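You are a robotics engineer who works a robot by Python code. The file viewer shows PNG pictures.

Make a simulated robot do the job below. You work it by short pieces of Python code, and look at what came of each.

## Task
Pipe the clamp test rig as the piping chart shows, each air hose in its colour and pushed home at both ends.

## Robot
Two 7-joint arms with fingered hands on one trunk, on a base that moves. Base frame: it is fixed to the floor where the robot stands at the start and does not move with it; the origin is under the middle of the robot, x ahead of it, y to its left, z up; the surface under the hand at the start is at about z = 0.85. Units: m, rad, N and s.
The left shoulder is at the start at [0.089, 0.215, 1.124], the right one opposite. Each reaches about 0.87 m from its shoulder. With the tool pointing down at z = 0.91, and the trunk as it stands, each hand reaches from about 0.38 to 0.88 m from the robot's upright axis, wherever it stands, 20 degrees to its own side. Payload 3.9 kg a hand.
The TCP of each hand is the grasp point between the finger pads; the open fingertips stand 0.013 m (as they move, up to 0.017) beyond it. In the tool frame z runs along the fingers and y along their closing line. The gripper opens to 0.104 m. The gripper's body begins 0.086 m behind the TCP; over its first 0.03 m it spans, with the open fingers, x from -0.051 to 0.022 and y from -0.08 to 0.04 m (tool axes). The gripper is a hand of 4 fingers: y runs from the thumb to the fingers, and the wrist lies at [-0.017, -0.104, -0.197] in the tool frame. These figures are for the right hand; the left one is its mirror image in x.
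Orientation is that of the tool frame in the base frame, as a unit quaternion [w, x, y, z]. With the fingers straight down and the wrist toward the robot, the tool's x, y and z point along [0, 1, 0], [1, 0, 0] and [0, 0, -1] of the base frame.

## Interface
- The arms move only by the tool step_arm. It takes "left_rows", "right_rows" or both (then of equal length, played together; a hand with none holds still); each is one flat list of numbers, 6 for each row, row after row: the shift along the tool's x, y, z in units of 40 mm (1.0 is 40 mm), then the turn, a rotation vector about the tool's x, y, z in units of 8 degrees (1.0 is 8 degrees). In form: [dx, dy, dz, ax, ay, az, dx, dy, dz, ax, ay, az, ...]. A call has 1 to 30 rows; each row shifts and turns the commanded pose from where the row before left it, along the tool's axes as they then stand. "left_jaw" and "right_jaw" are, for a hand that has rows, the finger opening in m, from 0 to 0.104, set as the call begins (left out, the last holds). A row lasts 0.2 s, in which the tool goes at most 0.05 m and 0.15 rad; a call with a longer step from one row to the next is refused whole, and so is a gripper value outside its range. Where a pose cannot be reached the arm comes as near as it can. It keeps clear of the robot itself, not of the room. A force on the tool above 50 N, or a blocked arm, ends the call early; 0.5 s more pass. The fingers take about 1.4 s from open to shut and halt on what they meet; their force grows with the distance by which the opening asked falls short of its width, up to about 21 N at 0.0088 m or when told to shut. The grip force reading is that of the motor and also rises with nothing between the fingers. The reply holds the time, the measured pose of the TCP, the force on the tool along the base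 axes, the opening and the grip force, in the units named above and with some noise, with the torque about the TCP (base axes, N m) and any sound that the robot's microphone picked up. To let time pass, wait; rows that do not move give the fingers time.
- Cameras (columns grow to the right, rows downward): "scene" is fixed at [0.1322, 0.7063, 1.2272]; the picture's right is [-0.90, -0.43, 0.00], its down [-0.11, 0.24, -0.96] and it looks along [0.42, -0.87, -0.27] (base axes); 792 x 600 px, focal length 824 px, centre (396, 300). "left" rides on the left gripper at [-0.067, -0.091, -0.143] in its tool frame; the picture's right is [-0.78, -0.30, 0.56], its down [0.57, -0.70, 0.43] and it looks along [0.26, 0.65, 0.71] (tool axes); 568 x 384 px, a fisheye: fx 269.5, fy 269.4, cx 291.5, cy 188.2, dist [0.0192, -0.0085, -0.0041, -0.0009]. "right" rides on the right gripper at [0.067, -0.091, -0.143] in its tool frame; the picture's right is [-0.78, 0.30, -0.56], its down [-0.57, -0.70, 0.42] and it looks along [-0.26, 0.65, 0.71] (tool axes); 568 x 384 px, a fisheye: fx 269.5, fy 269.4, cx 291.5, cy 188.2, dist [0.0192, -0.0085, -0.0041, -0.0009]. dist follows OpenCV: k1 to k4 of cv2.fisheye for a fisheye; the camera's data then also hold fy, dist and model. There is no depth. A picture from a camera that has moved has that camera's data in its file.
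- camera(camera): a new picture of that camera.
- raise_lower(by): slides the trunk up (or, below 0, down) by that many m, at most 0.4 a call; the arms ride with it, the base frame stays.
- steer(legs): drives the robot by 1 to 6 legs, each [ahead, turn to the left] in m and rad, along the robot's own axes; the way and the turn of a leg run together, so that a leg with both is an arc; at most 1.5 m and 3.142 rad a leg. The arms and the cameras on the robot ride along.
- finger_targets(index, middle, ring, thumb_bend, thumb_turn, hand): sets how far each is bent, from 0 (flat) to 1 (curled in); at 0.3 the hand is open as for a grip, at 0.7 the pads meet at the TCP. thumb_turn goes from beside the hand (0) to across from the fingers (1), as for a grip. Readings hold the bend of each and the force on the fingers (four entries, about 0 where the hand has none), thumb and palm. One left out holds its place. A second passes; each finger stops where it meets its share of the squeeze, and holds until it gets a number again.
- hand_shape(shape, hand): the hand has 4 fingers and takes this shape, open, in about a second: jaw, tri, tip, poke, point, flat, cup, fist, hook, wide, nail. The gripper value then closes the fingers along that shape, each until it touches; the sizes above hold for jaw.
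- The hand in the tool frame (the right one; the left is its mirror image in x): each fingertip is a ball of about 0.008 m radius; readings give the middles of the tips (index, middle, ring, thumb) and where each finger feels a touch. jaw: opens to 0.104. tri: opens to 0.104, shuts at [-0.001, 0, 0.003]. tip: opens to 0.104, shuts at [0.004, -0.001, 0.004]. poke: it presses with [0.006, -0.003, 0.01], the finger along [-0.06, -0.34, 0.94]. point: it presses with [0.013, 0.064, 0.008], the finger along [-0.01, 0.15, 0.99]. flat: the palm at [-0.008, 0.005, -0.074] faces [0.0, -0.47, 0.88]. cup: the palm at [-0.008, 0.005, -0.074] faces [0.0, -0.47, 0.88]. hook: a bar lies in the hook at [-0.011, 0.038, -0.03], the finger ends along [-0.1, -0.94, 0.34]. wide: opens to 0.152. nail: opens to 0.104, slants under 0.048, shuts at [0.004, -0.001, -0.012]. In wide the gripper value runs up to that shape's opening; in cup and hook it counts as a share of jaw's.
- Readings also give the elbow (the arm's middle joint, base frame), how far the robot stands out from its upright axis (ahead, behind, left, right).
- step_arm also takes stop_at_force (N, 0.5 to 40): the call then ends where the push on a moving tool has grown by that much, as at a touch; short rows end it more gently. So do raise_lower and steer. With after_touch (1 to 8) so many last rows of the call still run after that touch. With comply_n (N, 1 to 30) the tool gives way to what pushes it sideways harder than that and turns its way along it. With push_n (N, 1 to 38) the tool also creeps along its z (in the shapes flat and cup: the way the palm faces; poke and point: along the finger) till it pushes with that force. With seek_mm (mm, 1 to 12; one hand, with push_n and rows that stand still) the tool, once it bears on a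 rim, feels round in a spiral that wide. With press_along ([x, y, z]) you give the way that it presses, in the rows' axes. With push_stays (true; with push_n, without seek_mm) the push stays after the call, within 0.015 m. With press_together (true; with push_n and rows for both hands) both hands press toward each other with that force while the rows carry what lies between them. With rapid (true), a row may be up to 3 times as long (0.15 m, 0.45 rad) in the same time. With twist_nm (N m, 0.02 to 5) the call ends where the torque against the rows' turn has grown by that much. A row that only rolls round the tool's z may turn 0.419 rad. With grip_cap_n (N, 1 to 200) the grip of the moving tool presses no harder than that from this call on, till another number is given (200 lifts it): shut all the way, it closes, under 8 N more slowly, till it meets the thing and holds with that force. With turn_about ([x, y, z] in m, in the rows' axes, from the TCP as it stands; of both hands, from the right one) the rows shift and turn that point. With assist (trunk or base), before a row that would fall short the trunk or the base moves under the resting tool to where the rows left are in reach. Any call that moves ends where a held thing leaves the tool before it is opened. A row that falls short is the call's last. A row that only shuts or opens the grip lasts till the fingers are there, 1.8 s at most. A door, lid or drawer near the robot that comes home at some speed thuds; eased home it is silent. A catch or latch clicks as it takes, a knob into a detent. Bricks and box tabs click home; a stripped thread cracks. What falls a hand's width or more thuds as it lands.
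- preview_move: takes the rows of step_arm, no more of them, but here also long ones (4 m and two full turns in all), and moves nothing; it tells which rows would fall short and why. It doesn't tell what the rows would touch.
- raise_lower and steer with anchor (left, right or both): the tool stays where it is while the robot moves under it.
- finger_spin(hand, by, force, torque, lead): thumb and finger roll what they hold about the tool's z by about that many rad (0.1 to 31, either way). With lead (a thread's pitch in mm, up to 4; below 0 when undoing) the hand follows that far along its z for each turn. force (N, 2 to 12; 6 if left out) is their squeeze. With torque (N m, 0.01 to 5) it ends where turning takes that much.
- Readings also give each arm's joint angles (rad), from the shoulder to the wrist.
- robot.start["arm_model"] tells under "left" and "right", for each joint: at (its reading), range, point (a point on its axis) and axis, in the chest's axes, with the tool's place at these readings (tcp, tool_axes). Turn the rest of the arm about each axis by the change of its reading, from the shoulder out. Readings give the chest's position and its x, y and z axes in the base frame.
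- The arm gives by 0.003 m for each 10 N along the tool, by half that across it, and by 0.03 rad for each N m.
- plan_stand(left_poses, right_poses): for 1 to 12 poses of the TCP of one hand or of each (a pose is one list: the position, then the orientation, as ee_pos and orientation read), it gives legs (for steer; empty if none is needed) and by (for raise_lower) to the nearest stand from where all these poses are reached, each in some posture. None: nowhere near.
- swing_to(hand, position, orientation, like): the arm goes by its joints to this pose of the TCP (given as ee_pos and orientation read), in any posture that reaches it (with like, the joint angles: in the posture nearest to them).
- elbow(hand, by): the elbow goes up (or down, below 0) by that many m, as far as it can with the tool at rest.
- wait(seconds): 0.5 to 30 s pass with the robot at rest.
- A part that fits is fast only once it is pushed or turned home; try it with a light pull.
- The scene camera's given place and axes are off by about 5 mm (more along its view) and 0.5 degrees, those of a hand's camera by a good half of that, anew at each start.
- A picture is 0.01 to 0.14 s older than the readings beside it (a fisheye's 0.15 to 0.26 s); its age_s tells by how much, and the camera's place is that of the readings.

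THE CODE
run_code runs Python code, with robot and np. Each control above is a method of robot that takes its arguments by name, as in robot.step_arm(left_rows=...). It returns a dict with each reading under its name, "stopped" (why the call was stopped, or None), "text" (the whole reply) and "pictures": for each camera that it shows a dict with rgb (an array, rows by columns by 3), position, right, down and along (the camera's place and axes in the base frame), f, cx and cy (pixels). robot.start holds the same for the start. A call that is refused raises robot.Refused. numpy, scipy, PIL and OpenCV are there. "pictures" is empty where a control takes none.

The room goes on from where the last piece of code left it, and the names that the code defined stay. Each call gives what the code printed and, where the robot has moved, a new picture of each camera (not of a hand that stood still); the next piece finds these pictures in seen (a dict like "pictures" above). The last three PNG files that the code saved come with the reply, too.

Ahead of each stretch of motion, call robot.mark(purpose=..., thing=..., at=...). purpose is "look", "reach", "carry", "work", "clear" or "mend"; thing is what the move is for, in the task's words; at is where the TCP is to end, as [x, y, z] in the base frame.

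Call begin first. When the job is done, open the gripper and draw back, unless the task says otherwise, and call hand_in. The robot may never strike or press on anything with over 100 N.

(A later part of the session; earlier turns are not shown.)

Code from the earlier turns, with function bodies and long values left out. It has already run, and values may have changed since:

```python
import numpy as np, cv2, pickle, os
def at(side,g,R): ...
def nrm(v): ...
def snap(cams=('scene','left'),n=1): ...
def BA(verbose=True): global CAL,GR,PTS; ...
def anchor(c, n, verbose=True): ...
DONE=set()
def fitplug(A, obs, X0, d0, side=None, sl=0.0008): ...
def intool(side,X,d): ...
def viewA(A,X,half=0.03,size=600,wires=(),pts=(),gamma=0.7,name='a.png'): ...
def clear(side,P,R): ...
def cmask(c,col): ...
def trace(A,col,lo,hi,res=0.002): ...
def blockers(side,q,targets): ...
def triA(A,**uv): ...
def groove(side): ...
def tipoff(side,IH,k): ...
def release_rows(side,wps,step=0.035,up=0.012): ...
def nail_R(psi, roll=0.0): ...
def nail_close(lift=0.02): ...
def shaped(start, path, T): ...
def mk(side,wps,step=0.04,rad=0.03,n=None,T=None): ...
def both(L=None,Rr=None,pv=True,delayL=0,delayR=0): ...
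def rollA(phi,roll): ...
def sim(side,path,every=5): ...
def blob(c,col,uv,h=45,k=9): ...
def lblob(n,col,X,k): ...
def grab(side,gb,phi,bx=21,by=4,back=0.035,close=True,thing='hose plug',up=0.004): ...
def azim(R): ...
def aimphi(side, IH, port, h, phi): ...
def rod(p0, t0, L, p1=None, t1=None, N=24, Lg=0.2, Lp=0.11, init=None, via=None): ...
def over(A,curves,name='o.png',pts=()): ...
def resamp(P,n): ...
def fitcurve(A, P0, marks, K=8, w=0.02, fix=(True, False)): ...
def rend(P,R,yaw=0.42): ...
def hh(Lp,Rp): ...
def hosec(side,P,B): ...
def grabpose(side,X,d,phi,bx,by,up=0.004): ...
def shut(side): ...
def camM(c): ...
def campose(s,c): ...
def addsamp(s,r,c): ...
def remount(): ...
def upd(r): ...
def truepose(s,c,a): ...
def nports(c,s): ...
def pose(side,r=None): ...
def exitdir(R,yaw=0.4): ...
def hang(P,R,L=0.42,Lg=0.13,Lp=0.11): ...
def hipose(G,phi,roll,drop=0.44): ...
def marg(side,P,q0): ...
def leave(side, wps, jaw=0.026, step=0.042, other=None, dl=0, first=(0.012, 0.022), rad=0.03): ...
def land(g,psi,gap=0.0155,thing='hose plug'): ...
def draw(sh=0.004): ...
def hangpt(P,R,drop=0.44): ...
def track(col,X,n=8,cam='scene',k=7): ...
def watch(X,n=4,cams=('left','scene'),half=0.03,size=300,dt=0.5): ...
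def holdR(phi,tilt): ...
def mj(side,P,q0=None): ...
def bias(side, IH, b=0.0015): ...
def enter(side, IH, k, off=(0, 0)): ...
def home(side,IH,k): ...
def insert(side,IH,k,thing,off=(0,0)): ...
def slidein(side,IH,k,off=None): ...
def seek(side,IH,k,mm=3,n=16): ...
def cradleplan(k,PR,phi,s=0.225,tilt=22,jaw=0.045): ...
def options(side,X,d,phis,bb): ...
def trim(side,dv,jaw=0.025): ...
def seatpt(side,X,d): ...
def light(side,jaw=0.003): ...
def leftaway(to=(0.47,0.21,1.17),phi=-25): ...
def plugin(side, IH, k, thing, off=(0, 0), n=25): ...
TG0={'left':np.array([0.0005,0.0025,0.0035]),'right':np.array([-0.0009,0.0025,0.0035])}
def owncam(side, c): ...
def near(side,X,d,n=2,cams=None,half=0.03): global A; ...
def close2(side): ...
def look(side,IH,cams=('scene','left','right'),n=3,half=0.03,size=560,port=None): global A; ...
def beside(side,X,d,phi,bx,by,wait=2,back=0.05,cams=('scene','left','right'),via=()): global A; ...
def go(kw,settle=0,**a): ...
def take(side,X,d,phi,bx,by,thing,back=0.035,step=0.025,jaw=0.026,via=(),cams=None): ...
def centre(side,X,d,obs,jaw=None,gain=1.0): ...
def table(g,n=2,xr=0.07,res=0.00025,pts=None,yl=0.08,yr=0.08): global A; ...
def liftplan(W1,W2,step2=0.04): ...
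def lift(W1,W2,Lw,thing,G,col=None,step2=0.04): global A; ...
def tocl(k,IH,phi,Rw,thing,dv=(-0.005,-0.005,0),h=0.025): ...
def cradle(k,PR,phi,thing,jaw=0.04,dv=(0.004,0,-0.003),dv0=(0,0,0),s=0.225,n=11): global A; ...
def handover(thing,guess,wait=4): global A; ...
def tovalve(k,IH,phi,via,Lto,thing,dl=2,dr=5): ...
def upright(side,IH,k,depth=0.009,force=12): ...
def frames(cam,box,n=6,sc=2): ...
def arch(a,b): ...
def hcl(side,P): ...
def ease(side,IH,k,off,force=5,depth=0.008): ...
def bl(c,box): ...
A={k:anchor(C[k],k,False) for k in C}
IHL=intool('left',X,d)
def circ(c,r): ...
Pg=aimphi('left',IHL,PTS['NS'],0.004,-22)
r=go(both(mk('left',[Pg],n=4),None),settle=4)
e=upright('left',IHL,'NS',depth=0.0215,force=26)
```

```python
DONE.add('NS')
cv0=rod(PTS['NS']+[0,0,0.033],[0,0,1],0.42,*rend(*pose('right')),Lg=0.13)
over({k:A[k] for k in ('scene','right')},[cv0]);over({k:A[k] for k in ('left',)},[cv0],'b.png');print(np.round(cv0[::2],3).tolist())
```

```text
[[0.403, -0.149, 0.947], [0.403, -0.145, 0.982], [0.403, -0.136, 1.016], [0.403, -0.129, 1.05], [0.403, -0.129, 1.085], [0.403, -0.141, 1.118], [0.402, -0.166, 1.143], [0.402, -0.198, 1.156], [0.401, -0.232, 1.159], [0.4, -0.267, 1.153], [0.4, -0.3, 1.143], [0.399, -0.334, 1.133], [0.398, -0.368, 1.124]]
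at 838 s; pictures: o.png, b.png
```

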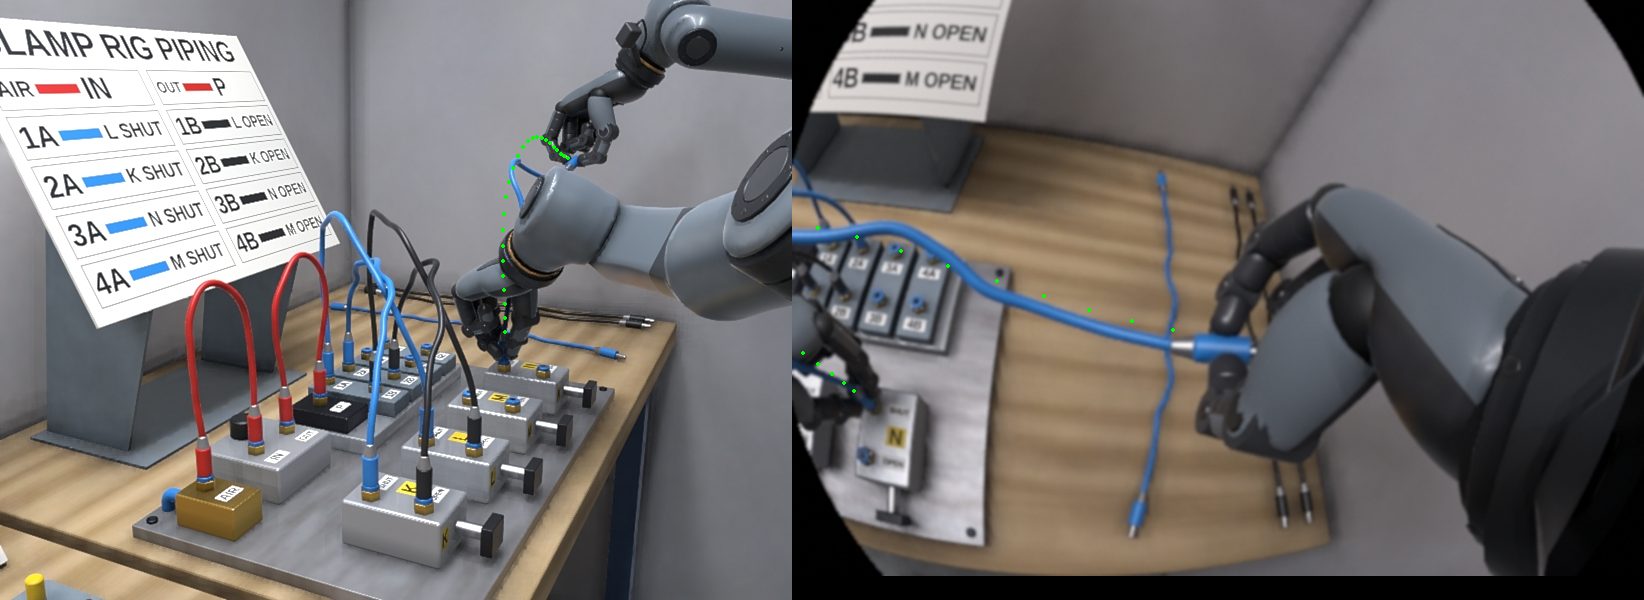

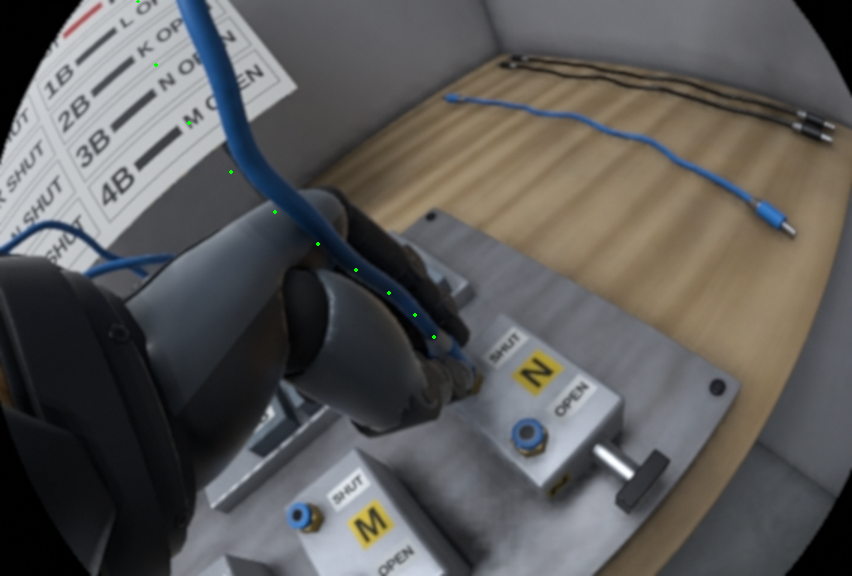

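```python
PR=at('right',(0.395,-0.38,1.025),holdR(-22,30))
cradle('NS',PR,-12,'third blue hose, middle',jaw=0.046,dv0=(0.003,0,0),dv=(0.022,0,-0.006))
```

```text
[[ 0.402 -0.123  1.035]
 [ 0.396 -0.144  1.09 ]
 [ 0.395 -0.203  1.105]]
rows 13 hand-hand (0.149, 11, 21, 22)
  left {'ports': (0.008, 0, 12)} q [ 0.67  0.07 -0.98  1.63  0.21 -1.24  1.21] elbow [0.15 0.2  1.18]
  right {} q [-0.26  0.86 -0.07  1.92  0.78 -0.71  0.81] elbow [-0.09 -0.44  1.21]
(0.45, 2) (0.58, 4)
left t 841.3  [ 0.396  -0.2022  1.103 ] F [0.1, 0.4, -0.3] ff [0.1, 0.0, 0.0, 0.0, 0.1] 
right t 841.3  [ 0.3977 -0.3785  1.0119] F [-0.1, 0.3, -0.5] ff [6.8, 0.0, 0.0, 0.1, 6.4] 
scene box 480 123 scale 5.882
left box 194 133 scale 3.158
at 841 s; pictures: scene, right, left, a.png
```

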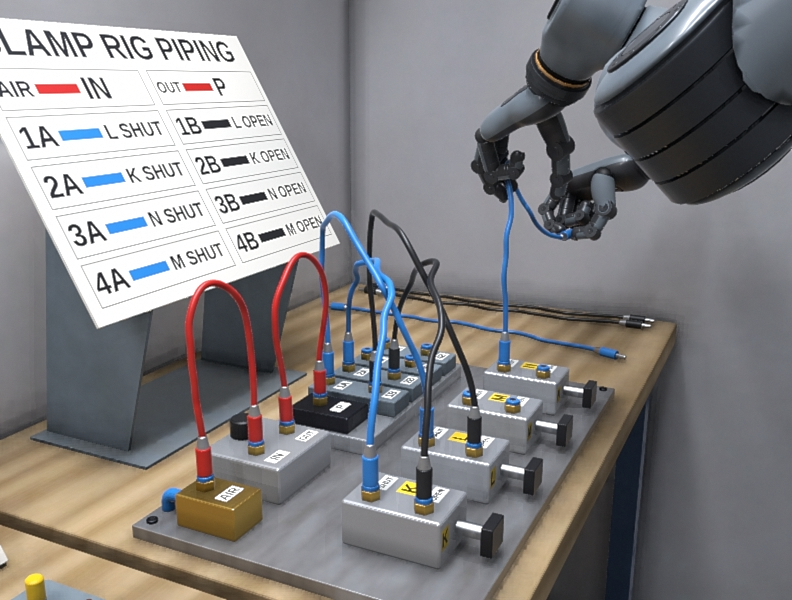

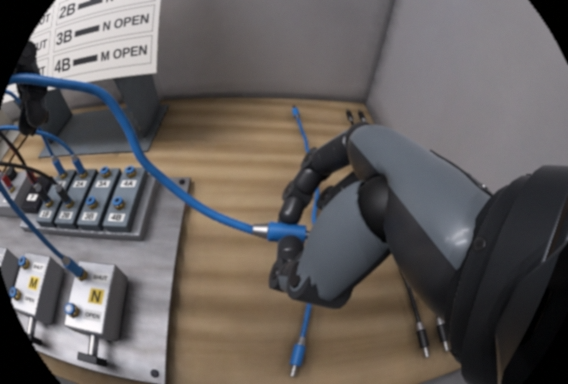

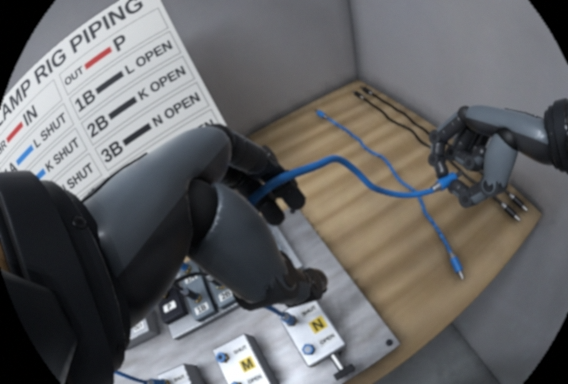

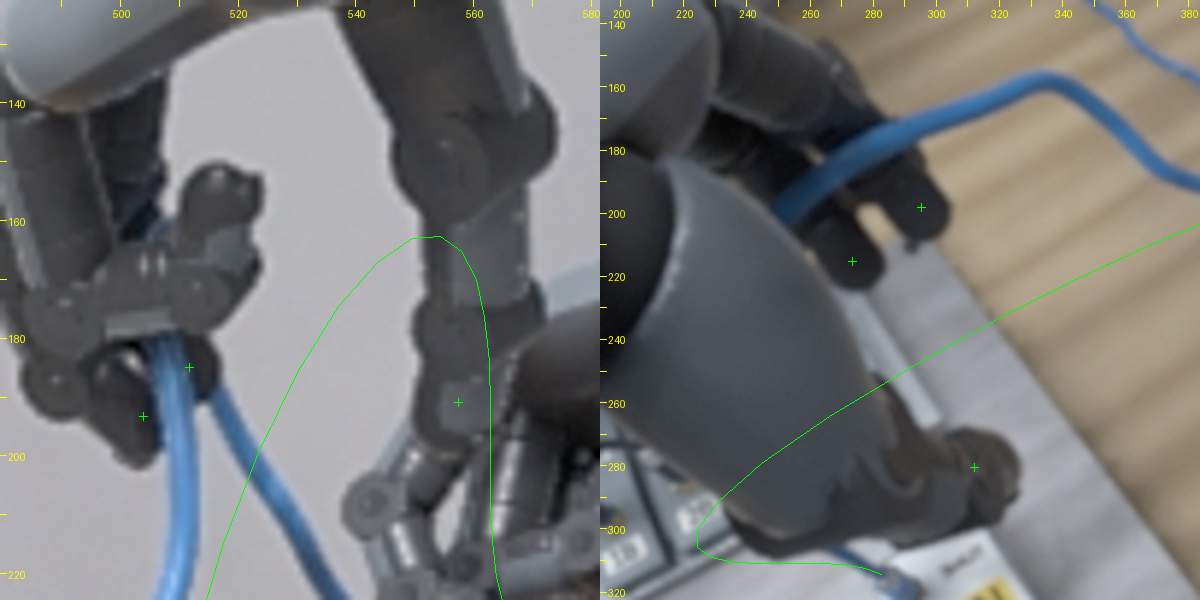

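```python
handover('third blue hose, second plug',(0.38,-0.32,0.962),2)
```

```text
843.8 [0.1, 0.1, 0.0, 0.1, 0.0, 0.1] 0.0002
847.1 None
scene box 519 242 scale 6.667
left box 362 197 scale 6.25
right box 137 215 scale 4.225
at 850 s; pictures: scene, right, left, a.png
```

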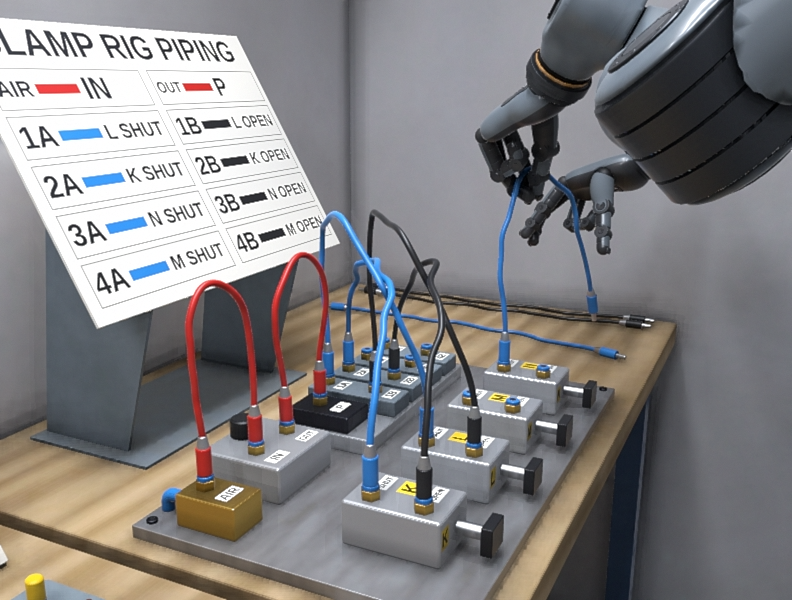

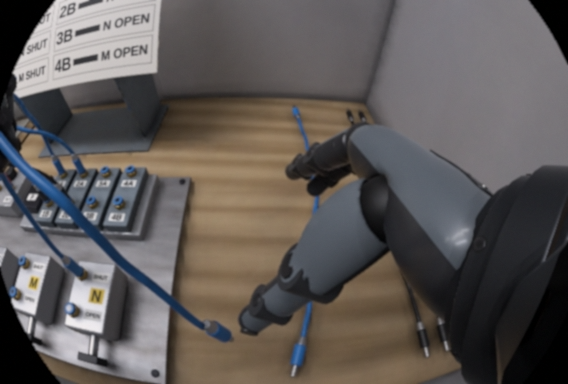

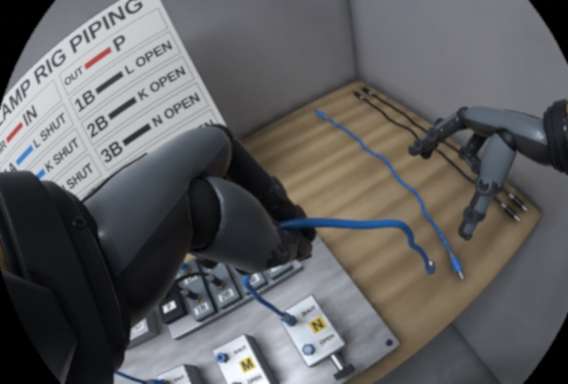

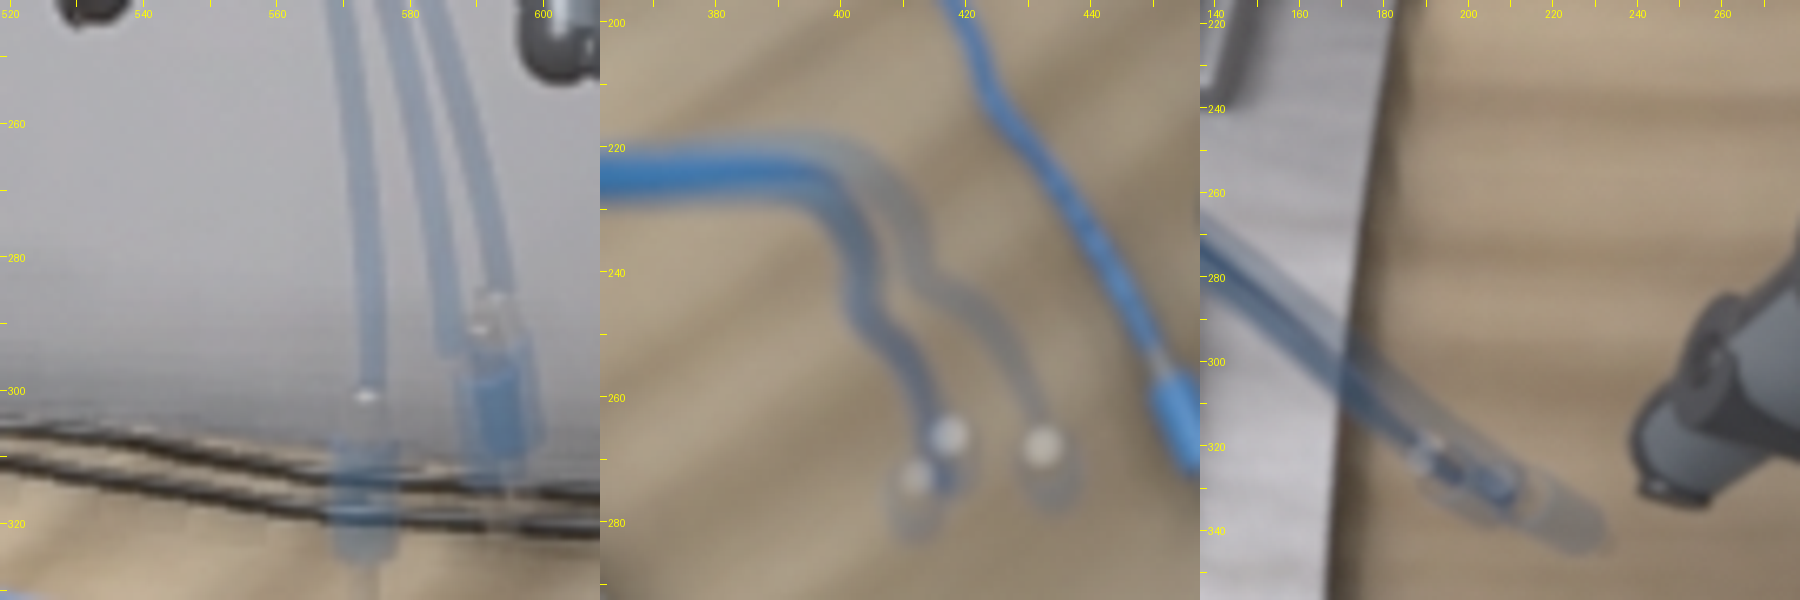

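```python
X=triA(A,scene=(584,309),left=(423,274),right=(210,332));d=nrm([-0.05,-0.25,-0.96])
SKIP=set()
P,Rg,ring=grabpose('right',X,d,0,19,9);print(P,mj('right',(P,Rg)),{k:v for k,v in clear('right',P,Rg).items() if v[0]<0.03})
beside('right',X,d,0,19,9,wait=10,back=0.06)
```

```text
tri [ 0.3482 -0.3171  0.9374] [array([3. , 0.8]), array([-1. , -1.4]), array([-0.9, -1.8])]
[ 0.3455 -0.3159  0.9445] (0.52, 4) {}
rows 10 hand-hand (0.151, 4, 13, 21)
  right {} q [-0.34  0.91 -0.24  1.94  0.48 -0.6   0.51] elbow [-0.11 -0.45  1.23]
right t 854.5  [ 0.3481 -0.3762  0.9492] F [0.5, -0.2, -0.2] ff [0.0, 0.0, 0.0, 0.1, 0.0] 
scene {'tip': (587.8, 326.7), 'front': (587.4, 317.9), 'rear': (586.5, 301.6), 'top': (586.2, 294.7)}
left {'tip': (422.5, 276.3), 'front': (422.2, 274.4), 'rear': (421.8, 270.6), 'top': (421.5, 268.8)}
right {'tip': (204.3, 221.2), 'front': (205.6, 210.4), 'rear': (208.5, 187.3), 'top': (210.1, 176.4)}
scene box 560 283 scale 11.538
left box 396 246 scale 11.538
right box 157 150 scale 6.122
at 865 s; pictures: scene, right, a.png
```

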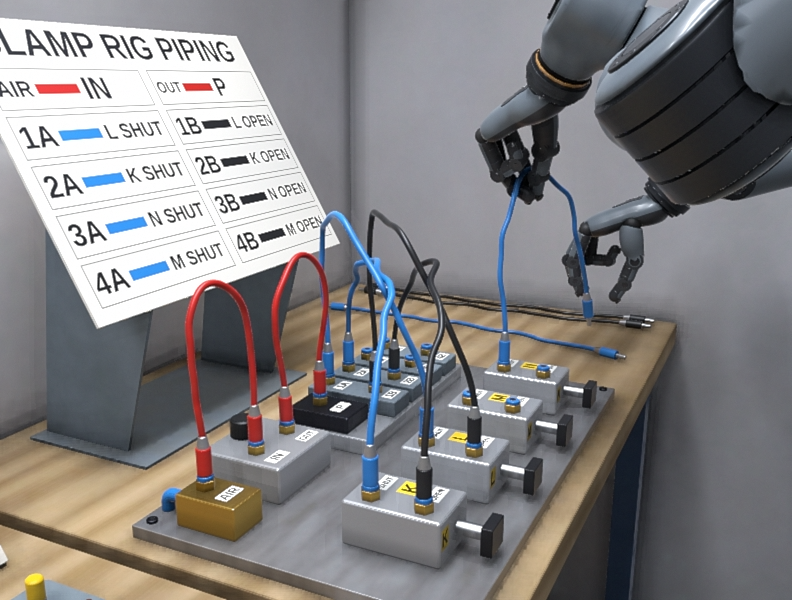

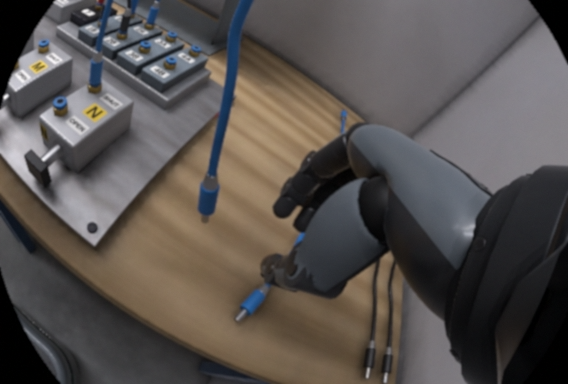

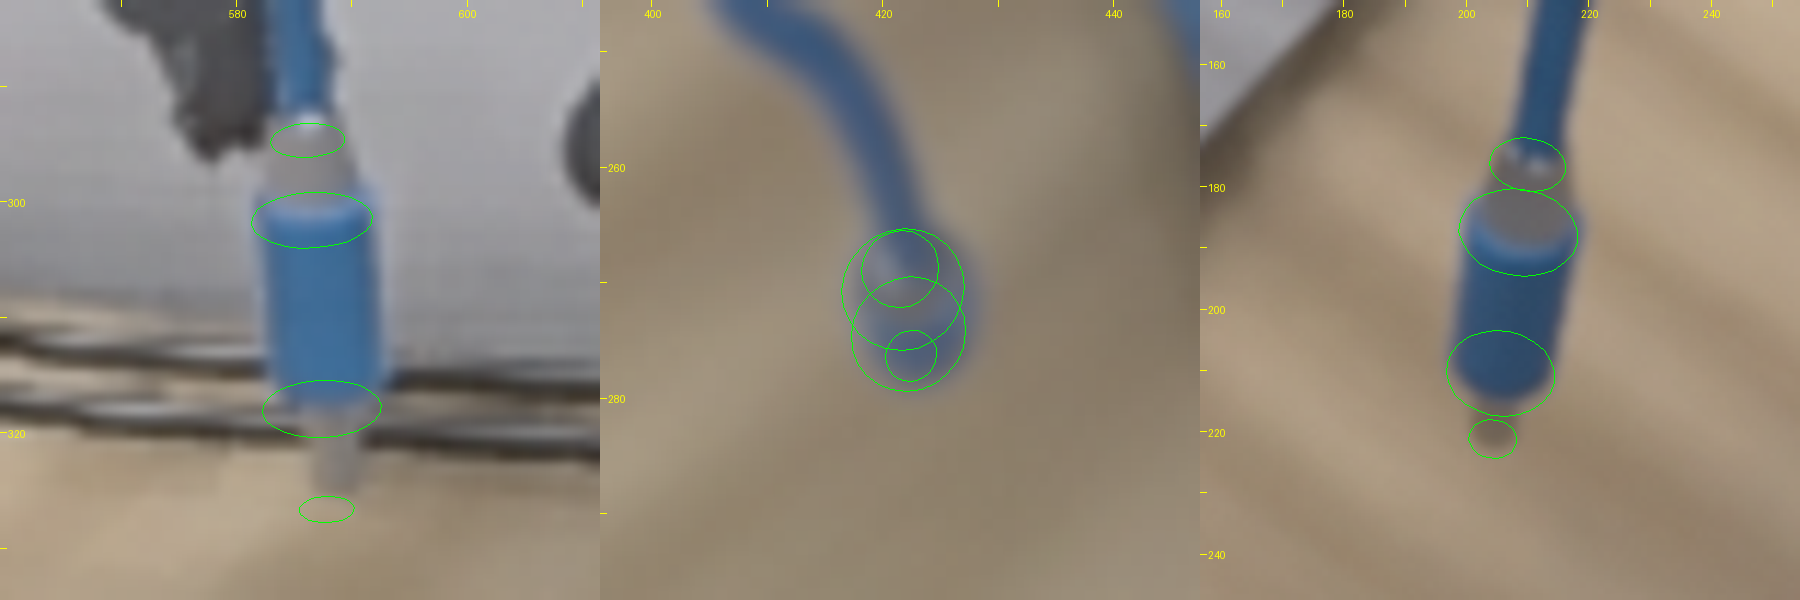

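```python
X,d=fitplug(A,[('scene','tip',(588.7,324.3),.6),('scene','front',(588.1,315.7),.5),('scene','rear',(586.9,299.8),.5),('scene','top',(586.3,292.3),.6),('right','rear',(209.8,185.3),.6),('right','front',(206,208.3),.6),('right','tip',(204.5,220),.7),('right','top',(211.3,174.3),.7),('left','rear',(422.5,270.5),.9)],X,d)
TG0['right']=np.array([-0.001,0.0025,0.0035])
take('right',X,d,0,19,9,'third blue hose, second plug',back=0.02)
```

```text
res [-0.4  0.6 -0.3  0.3  0.2 -0.9  0.4  0.2 -0.4 -0.2  0.1  0.9  0.  -0.1  0.1 -0.5 -0.1 -0.6 -0.  -0. ]
centre [ 0.3477 -0.317   0.9403] dir [-0.06  -0.243 -0.968] tip [ 0.3462 -0.3231  0.9161]
rows 5 hand-hand (0.105, 4, 0, 3)
  right {} q [-0.32  0.78 -0.31  1.99  0.3  -0.71  0.58] elbow [-0.11 -0.42  1.2 ]
right t 866.5  [ 0.3439 -0.3174  0.9474] F [1.1, 0.3, -0.6] ff [0.0, 0.0, 0.0, 0.0, 0.1] 
off [-1.6 -0.8  1.6]
scene {'tip': (588.5, 324.6), 'front': (588.0, 315.8), 'rear': (587.0, 299.4), 'top': (586.6, 292.4)}
right {'tip': (272.2, 254.2), 'front': (276.7, 245.5), 'rear': (286.3, 226.8), 'top': (290.8, 217.9)}
scene box 565 285 scale 13.636
right box 240 195 scale 7.317
centre [-1.4  3.5  8.1] at tips [0.  4.2 4. ] dir [-0.32 -0.15  0.94]
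at 867 s; pictures: scene, right, a.png
```

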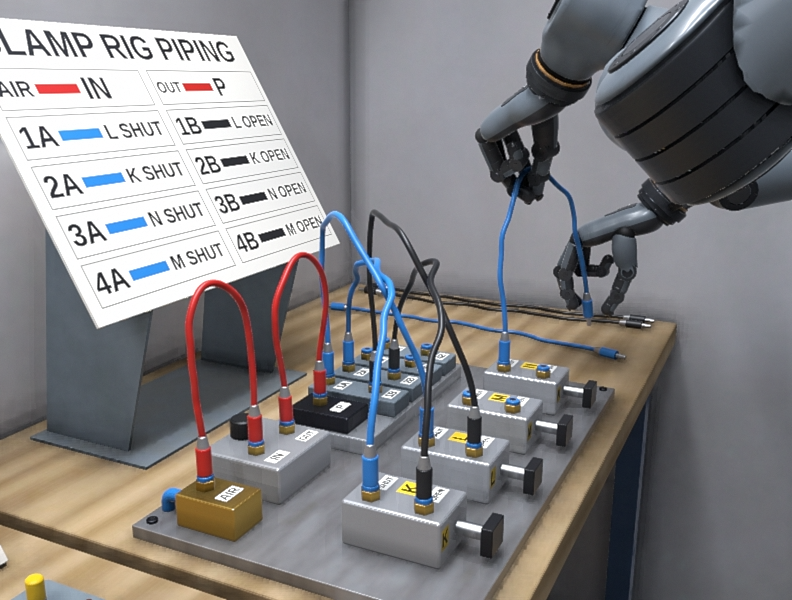

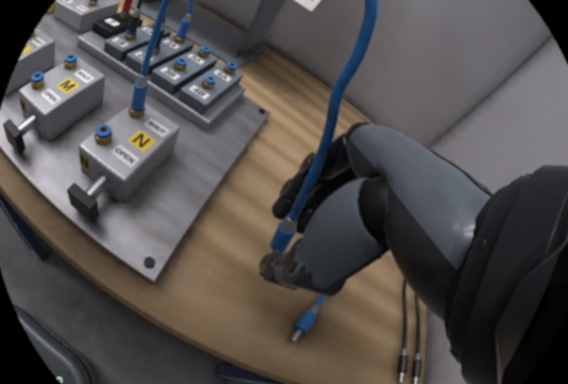

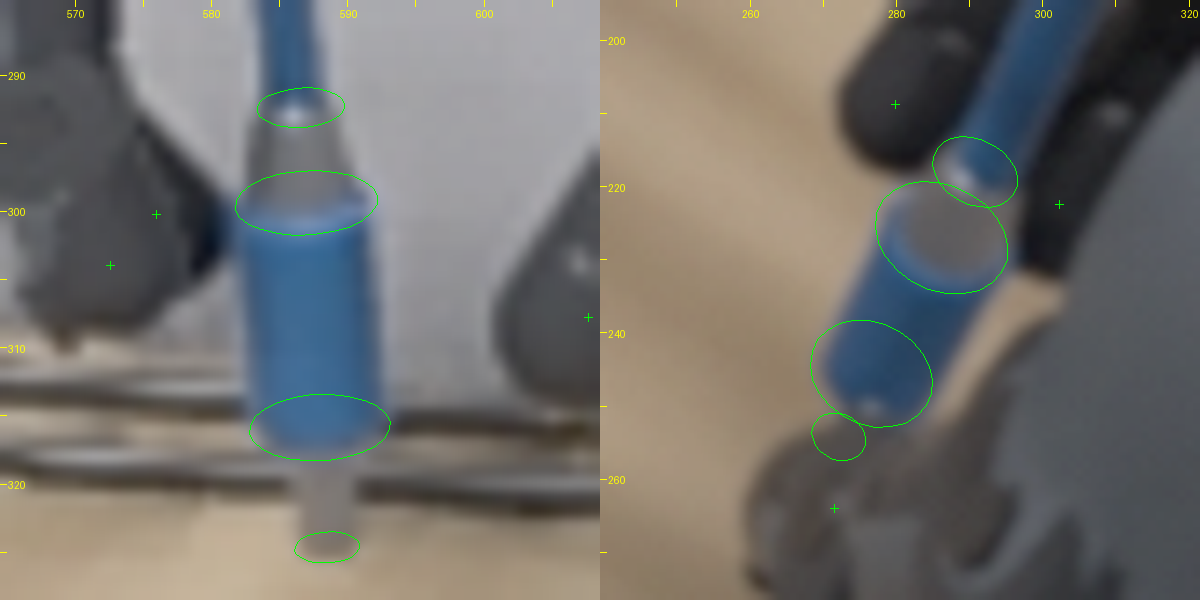

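```python
def close3(side,dv):
    r=upd(robot.step_arm(**{side+'_rows':[float(v)/0.04 for v in dv]+[0.]*3+[0.]*24,side+'_jaw':0.003}));ff=r[side+'_finger forces'];print('light t',r['t'],r[side+'_opening'],ff,r[side+'_fingertips'])
    if min(ff[0],ff[1])>0.5: return shut(side)
    return False
print(close3('right',(0.0008,0,0.001)));near('right',X,d,n=3,cams=('scene','left','right'))
```

```text
light t 868.0 0.0051 [2.5, 3.5, 0.0, 0.0, 5.0, 0.1] [[0.0078, 0.0083, 0.0036], [-0.0109, 0.0101, 0.004], [-0.0294, -0.0066, -0.0593], [-0.0001, -0.0115, 0.0025]]
t 868.7 grip [5.9, 8.7, 0.1, 0.0, 12.8, 0.0] [[0.0065, 0.0072, 0.0039], [-0.0106, 0.0089, 0.0028], [-0.0304, -0.0046, -0.063], [-0.0003, -0.0107, 0.0021]]
True
scene {'tip': (588.5, 324.6), 'front': (588.0, 315.8), 'rear': (587.0, 299.4), 'top': (586.6, 292.4)}
left {'tip': (423.1, 276.2), 'front': (422.9, 274.1), 'rear': (422.4, 270.0), 'top': (422.2, 268.0)}
right {'tip': (274.4, 254.0), 'front': (279.0, 245.2), 'rear': (288.9, 226.4), 'top': (293.6, 217.4)}
scene box 565 285 scale 13.636
left box 399 249 scale 13.043
right box 241 194 scale 7.143
centre [-2.1  3.5  5.8] at tips [-1.5  3.8  4. ] dir [-0.32 -0.15  0.94]
at 869 s; pictures: scene, right, a.png
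```

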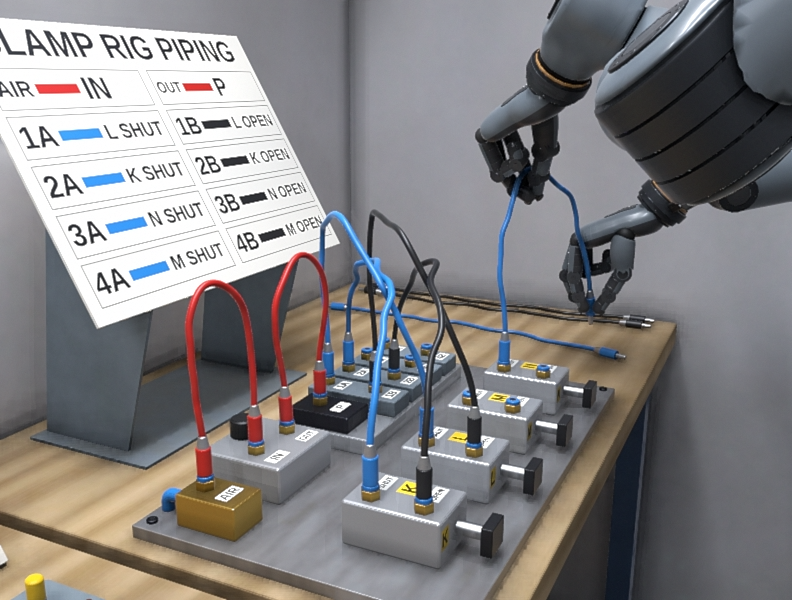

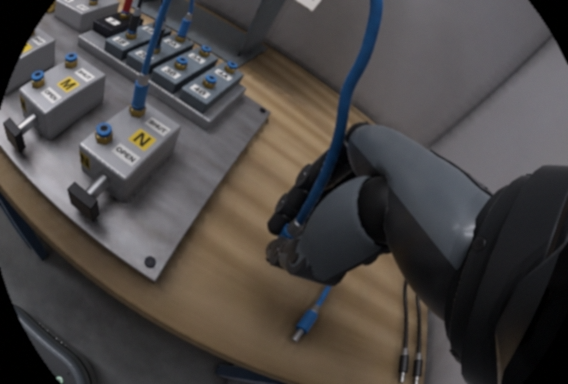

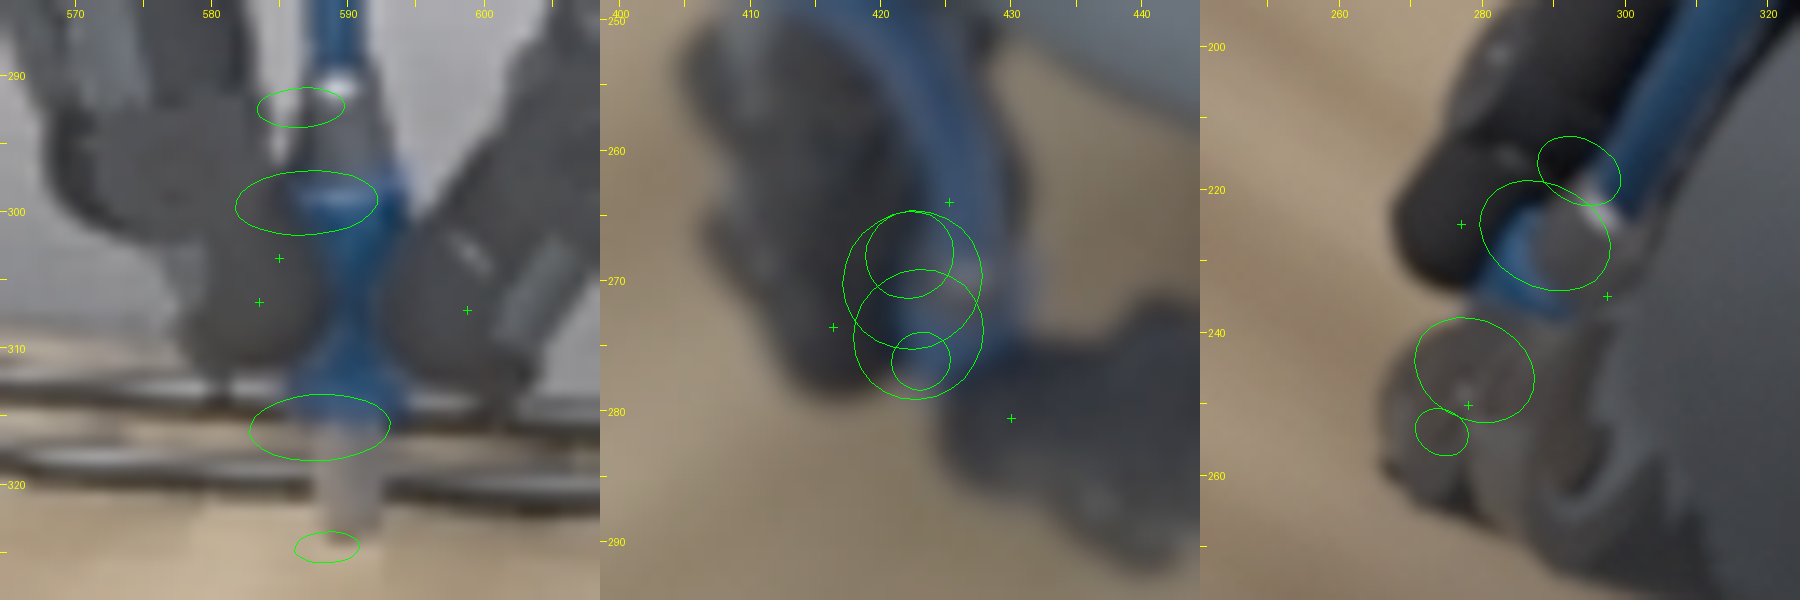

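```python
X,d=fitplug(A,[('scene','tip',(590.2,323.3),.6),('scene','front',(590,314),.6),('scene','rear',(589.7,298),.6),('scene','top',(589.4,290.3),.6),('left','rear',(426.3,271.5),.9),('right','rear',(291.5,229.8),.7),('right','top',(297.3,221.3),.7)],X,d,side='right',sl=0.002)
IHR=intool('right',X,d);SKIP={'A3'}
for phi in (-20,-5,10,25):
    Pi=aimphi('right',IHR,PTS['A3'],-0.014,phi);print(phi,{k:v for k,v in clear('right',*Pi).items() if v[0]<0.025},mj('right',Pi),hcl('right',Pi))
L_=leftaway((0.36,-0.02,1.21),-15);Pg=aimphi('right',IHR,PTS['A3'],0.004,0)
via=[aimphi('right',IHR,(0.46,-0.25,0.91),0.055,0)]
R_=mk('right',via+[aimphi('right',IHR,PTS['A3']+[-0.02,-0.012,0],0.035,0),Pg],step=0.03,rad=0.03)
kw=both(L_,R_,delayL=2,delayR=5);sim('left',L_);print([min(hcl('left',a).values()) for a in L_])
```

```text
res [ 0.1  0.1  0.2  0.6  0.3 -0.8  0.6  0.2 -0.8 -1.3  0.1 -0.1 -0.4 -0.  -0.3  0.4 -0.1  0.  -0.1]
in tool: centre [-3.1  0.9  3.3] dir [-0.279 -0.122  0.953]
centre [ 0.3449 -0.3182  0.9426] dir [-0.032 -0.199 -0.979] tip [ 0.344  -0.3232  0.9181]
-20 {'blocks': (0.015, 4), 'ports': (0.023, 4)} (0.5, 2) {'L-': 0.044, 'L+': 0.062, 'K+': 0.034, 'K-': 0.026}
-5 {'blocks': (0.015, 4), 'ports': (0.021, 13)} (0.65, 2) {'L-': 0.072, 'L+': 0.074, 'K+': 0.031, 'K-': 0.039}
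10 {'blocks': (0.015, 4), 'ports': (0.019, 0)} (0.81, 2) {'L-': 0.09, 'L+': 0.07, 'K+': 0.028, 'K-': 0.048}
25 {'blocks': (0.015, 4), 'ports': (0.016, 1)} (0.92, 2) {'L-': 0.091, 'L+': 0.064, 'K+': 0.022, 'K-': 0.056}
rows 18 hand-hand (0.096, 15, 0, 22)
  left {} q [ 0.68  0.66 -0.8   2.3   0.6  -1.51  1.16] elbow [0.15 0.36 1.24]
  right {} q [ 0.45  0.33 -0.55  1.22  0.3  -0.66  0.68] elbow [ 0.11 -0.29  1.16]
  n 9 margin 0.21 row 8 joint 4 end q [ 0.68  0.66 -0.8   2.3   0.6  -1.51  1.16] elbow [0.15 0.36 1.24]
[0.16, 0.157, 0.147, 0.137, 0.131, 0.129, 0.124, 0.123, 0.123]
at 869 s; pictures: scene
```

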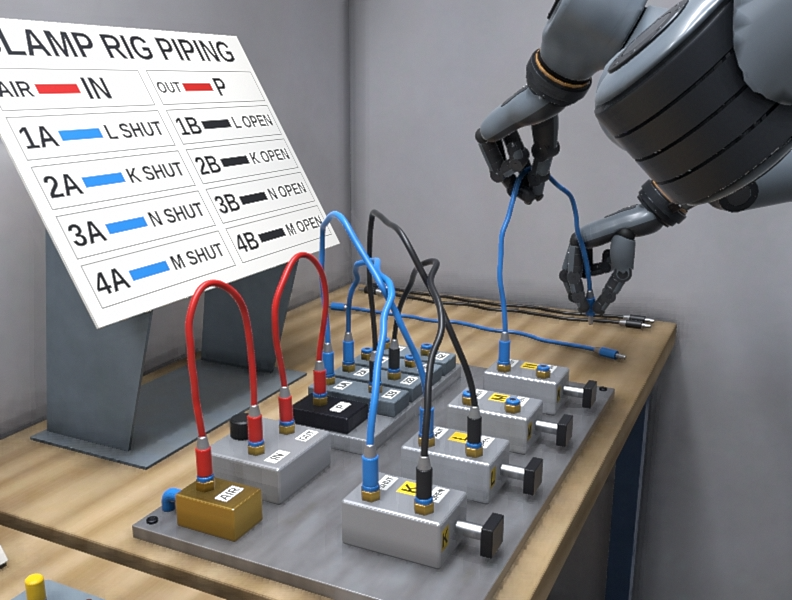

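```python
X,d=tovalve('A3',IHR,12,[aimphi('right',IHR,(0.46,-0.25,0.91),0.055,6)],((0.36,-0.02,1.21),-15),'third blue hose to 3A',dl=2,dr=4)
```

```text
rows 17 hand-hand (0.11, 0, 12, 3)
  left {} q [ 0.68  0.66 -0.8   2.3   0.6  -1.51  1.16] elbow [0.15 0.36 1.24]
  right {} q [ 0.53  0.44 -0.64  1.2   0.69 -0.62  0.37] elbow [ 0.13 -0.31  1.19]
  n 9 margin 0.21 row 8 joint 4 end q [ 0.68  0.66 -0.8   2.3   0.6  -1.51  1.16] elbow [0.15 0.36 1.24]
left t 873.8  [ 0.3607 -0.0223  1.2119] F [0.1, 1.2, -0.1] ff [0.1, 0.1, 0.0, 0.1, 0.1] 
right t 873.8  [ 0.5656 -0.1246  0.9443] F [0.4, -0.6, 0.2] ff [8.4, 12.3, 0.0, 0.1, 13.5] 
scene {'tip': (367.3, 344.0), 'front': (367.2, 333.7), 'rear': (367.0, 314.4), 'top': (366.9, 306.2)} port [366.6 348.1]
left {'tip': (330.3, 197.7), 'front': (328.8, 194.2), 'rear': (325.9, 187.4), 'top': (324.6, 184.5)} port [330.7 198.7]
right {'tip': (274.9, 255.4), 'front': (280.2, 247.3), 'rear': (291.6, 229.7), 'top': (297.1, 221.3)} port [273.6 257.7]
scene box 342 305 scale 11.2
left box 313 178 scale 18.667
right box 240 203 scale 6.829
tip off [-1.   0.2  5.3] [[0.0072, 0.0044, 0.0032], [-0.0112, 0.0113, 0.0041], [-0.0301, -0.0055, -0.0645], [0.0, -0.0088, 0.0023]]
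at 874 s; pictures: scene, right, left, a.png
```

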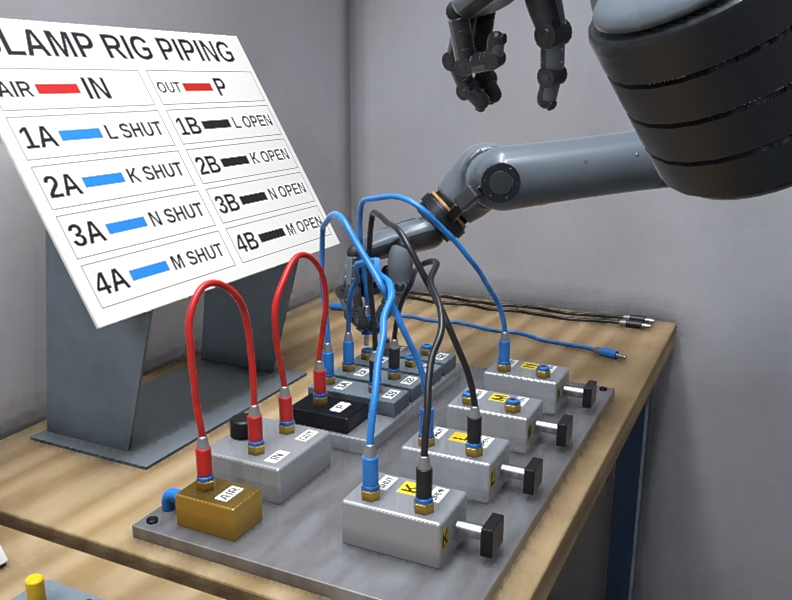

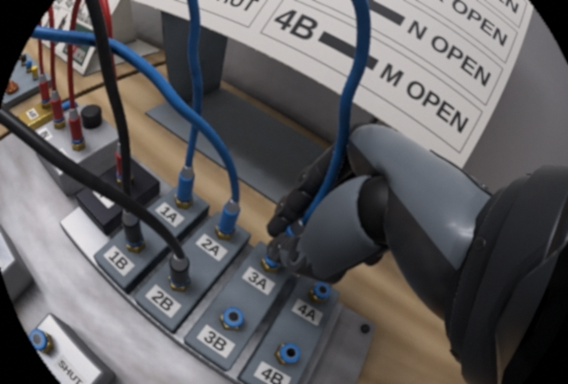

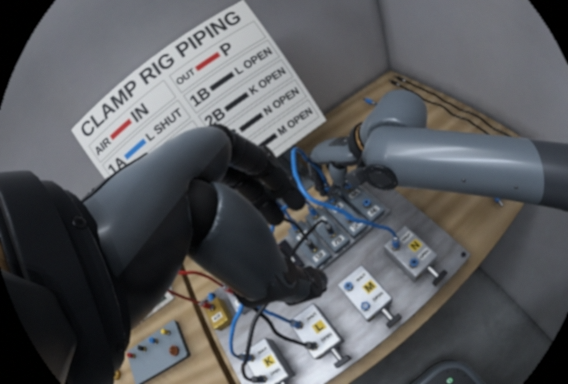

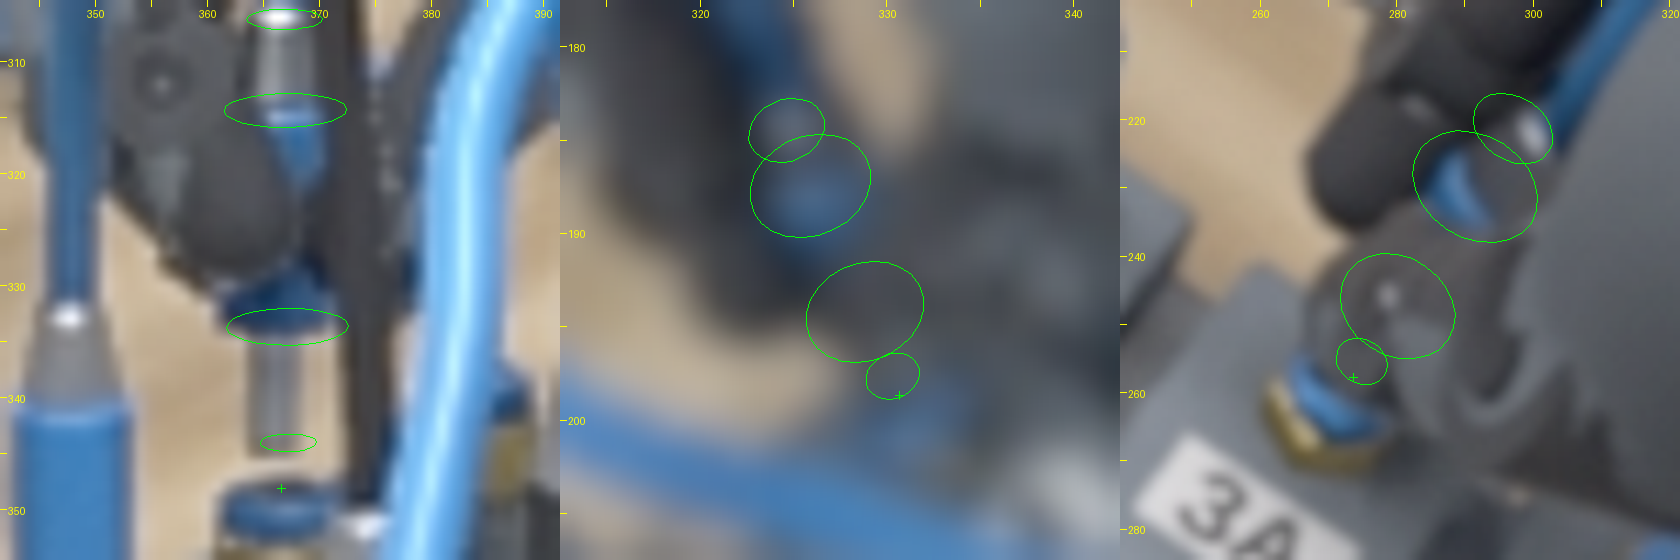

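```python
C=snap(('scene','left','right'),10);A={k:anchor(C[k],k,False) for k in C}
viewA(A,PTS['A3']+[0,0,0.024],0.032,620,gamma=0.55)
X,d=fitplug(A,[('scene','tip',(366,344.7),.5),('scene','front',(366.3,333.3),.5),('scene','rear',(366.7,314),.5),('scene','top',(366.8,305.7),.6),('right','rear',(294,229.5),.7),('right','top',(301.5,221),.7),('left','rear',(326,188),.8)],X,d)
print(intool('right',X,d),(X+d*0.025-PTS['A3'])*1000)
```

```text
scene box 340 302 scale 11.923
left box 311 176 scale 19.375
right box 239 198 scale 7.045
res [ 0.2 -0.5 -0.1  0.9 -0.3 -0.4 -0.3 -0.4 -0.2 -0.3 -0.4  0.9 -0.1 -1.6 -0.2 -0.2]
centre [ 0.5668 -0.1255  0.9408] dir [-0.047  0.128 -0.991] tip [ 0.5657 -0.1223  0.916 ]
(array([-0.0027,  0.0017,  0.0031]), array([-0.1474, -0.1354,  0.9798])) [-1.3655  3.8423  5.9092]
at 874 s; pictures: a.png
```

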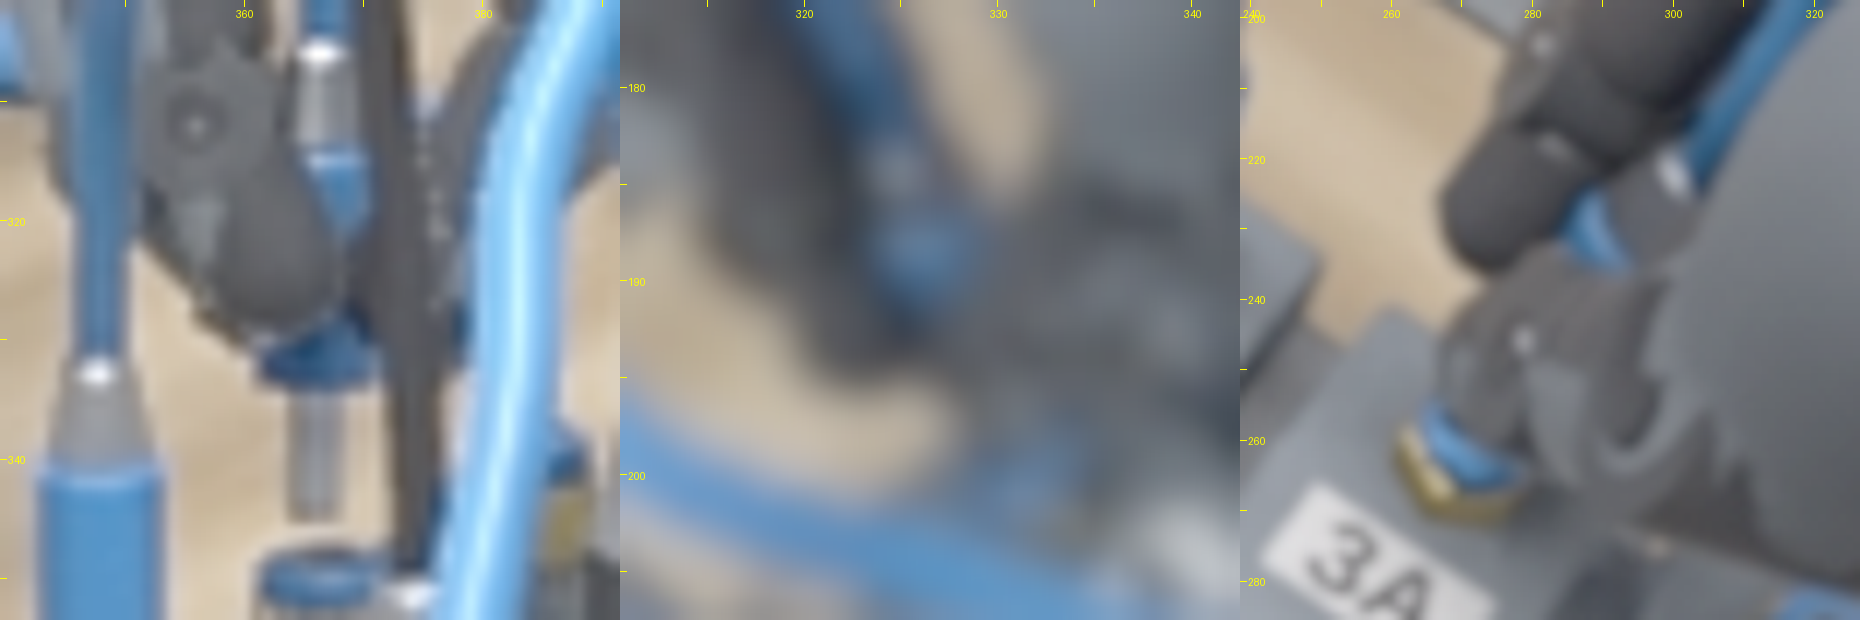

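```python
IHR=intool('right',X,d)
Pg=aimphi('right',IHR,PTS['A3'],0.003,10)
robot.mark(purpose='work',thing='third blue hose into 3A',at=[float(v) for v in Pg[0]-[0,0,0.017]])
r=go(both(None,mk('right',[Pg],n=4)),settle=4);print(r['right_fingertips'])
X,d=look('right',IHR,port='A3',n=6,size=620)
```

```text
rows 4 hand-hand (0.117, 3, 0, 22)
  right {} q [ 0.49  0.38 -0.63  1.23  0.37 -0.67  0.53] elbow [ 0.12 -0.3   1.17]
right t 875.5  [ 0.566  -0.1257  0.9401] F [0.5, 0.2, -0.1] ff [8.5, 12.2, 0.0, 0.1, 13.4] 
[[0.0072, 0.0044, 0.0032], [-0.0112, 0.0113, 0.0041], [-0.0301, -0.0055, -0.0645], [-0.0009, -0.0099, 0.0015]]
scene {'tip': (365.7, 346.5), 'front': (365.7, 336.2), 'rear': (365.6, 317.0), 'top': (365.6, 308.9)} port [366.6 348.1]
left {'tip': (330.3, 197.6), 'front': (328.8, 194.3), 'rear': (326.0, 187.6), 'top': (324.8, 184.7)} port [330.6 198.7]
right {'tip': (270.9, 252.7), 'front': (278.2, 245.3), 'rear': (293.8, 229.3), 'top': (301.2, 221.6)} port [268.3 254.4]
scene box 340 308 scale 12.4
left box 314 179 scale 22.143
right box 239 201 scale 7.561
tip off [ 1.7 -0.8  1.5] [[0.0072, 0.0044, 0.0032], [-0.0112, 0.0113, 0.0041], [-0.0301, -0.0055, -0.0645], [-0.0009, -0.0099, 0.0015]]
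at 876 s; pictures: scene, right, a.png
```

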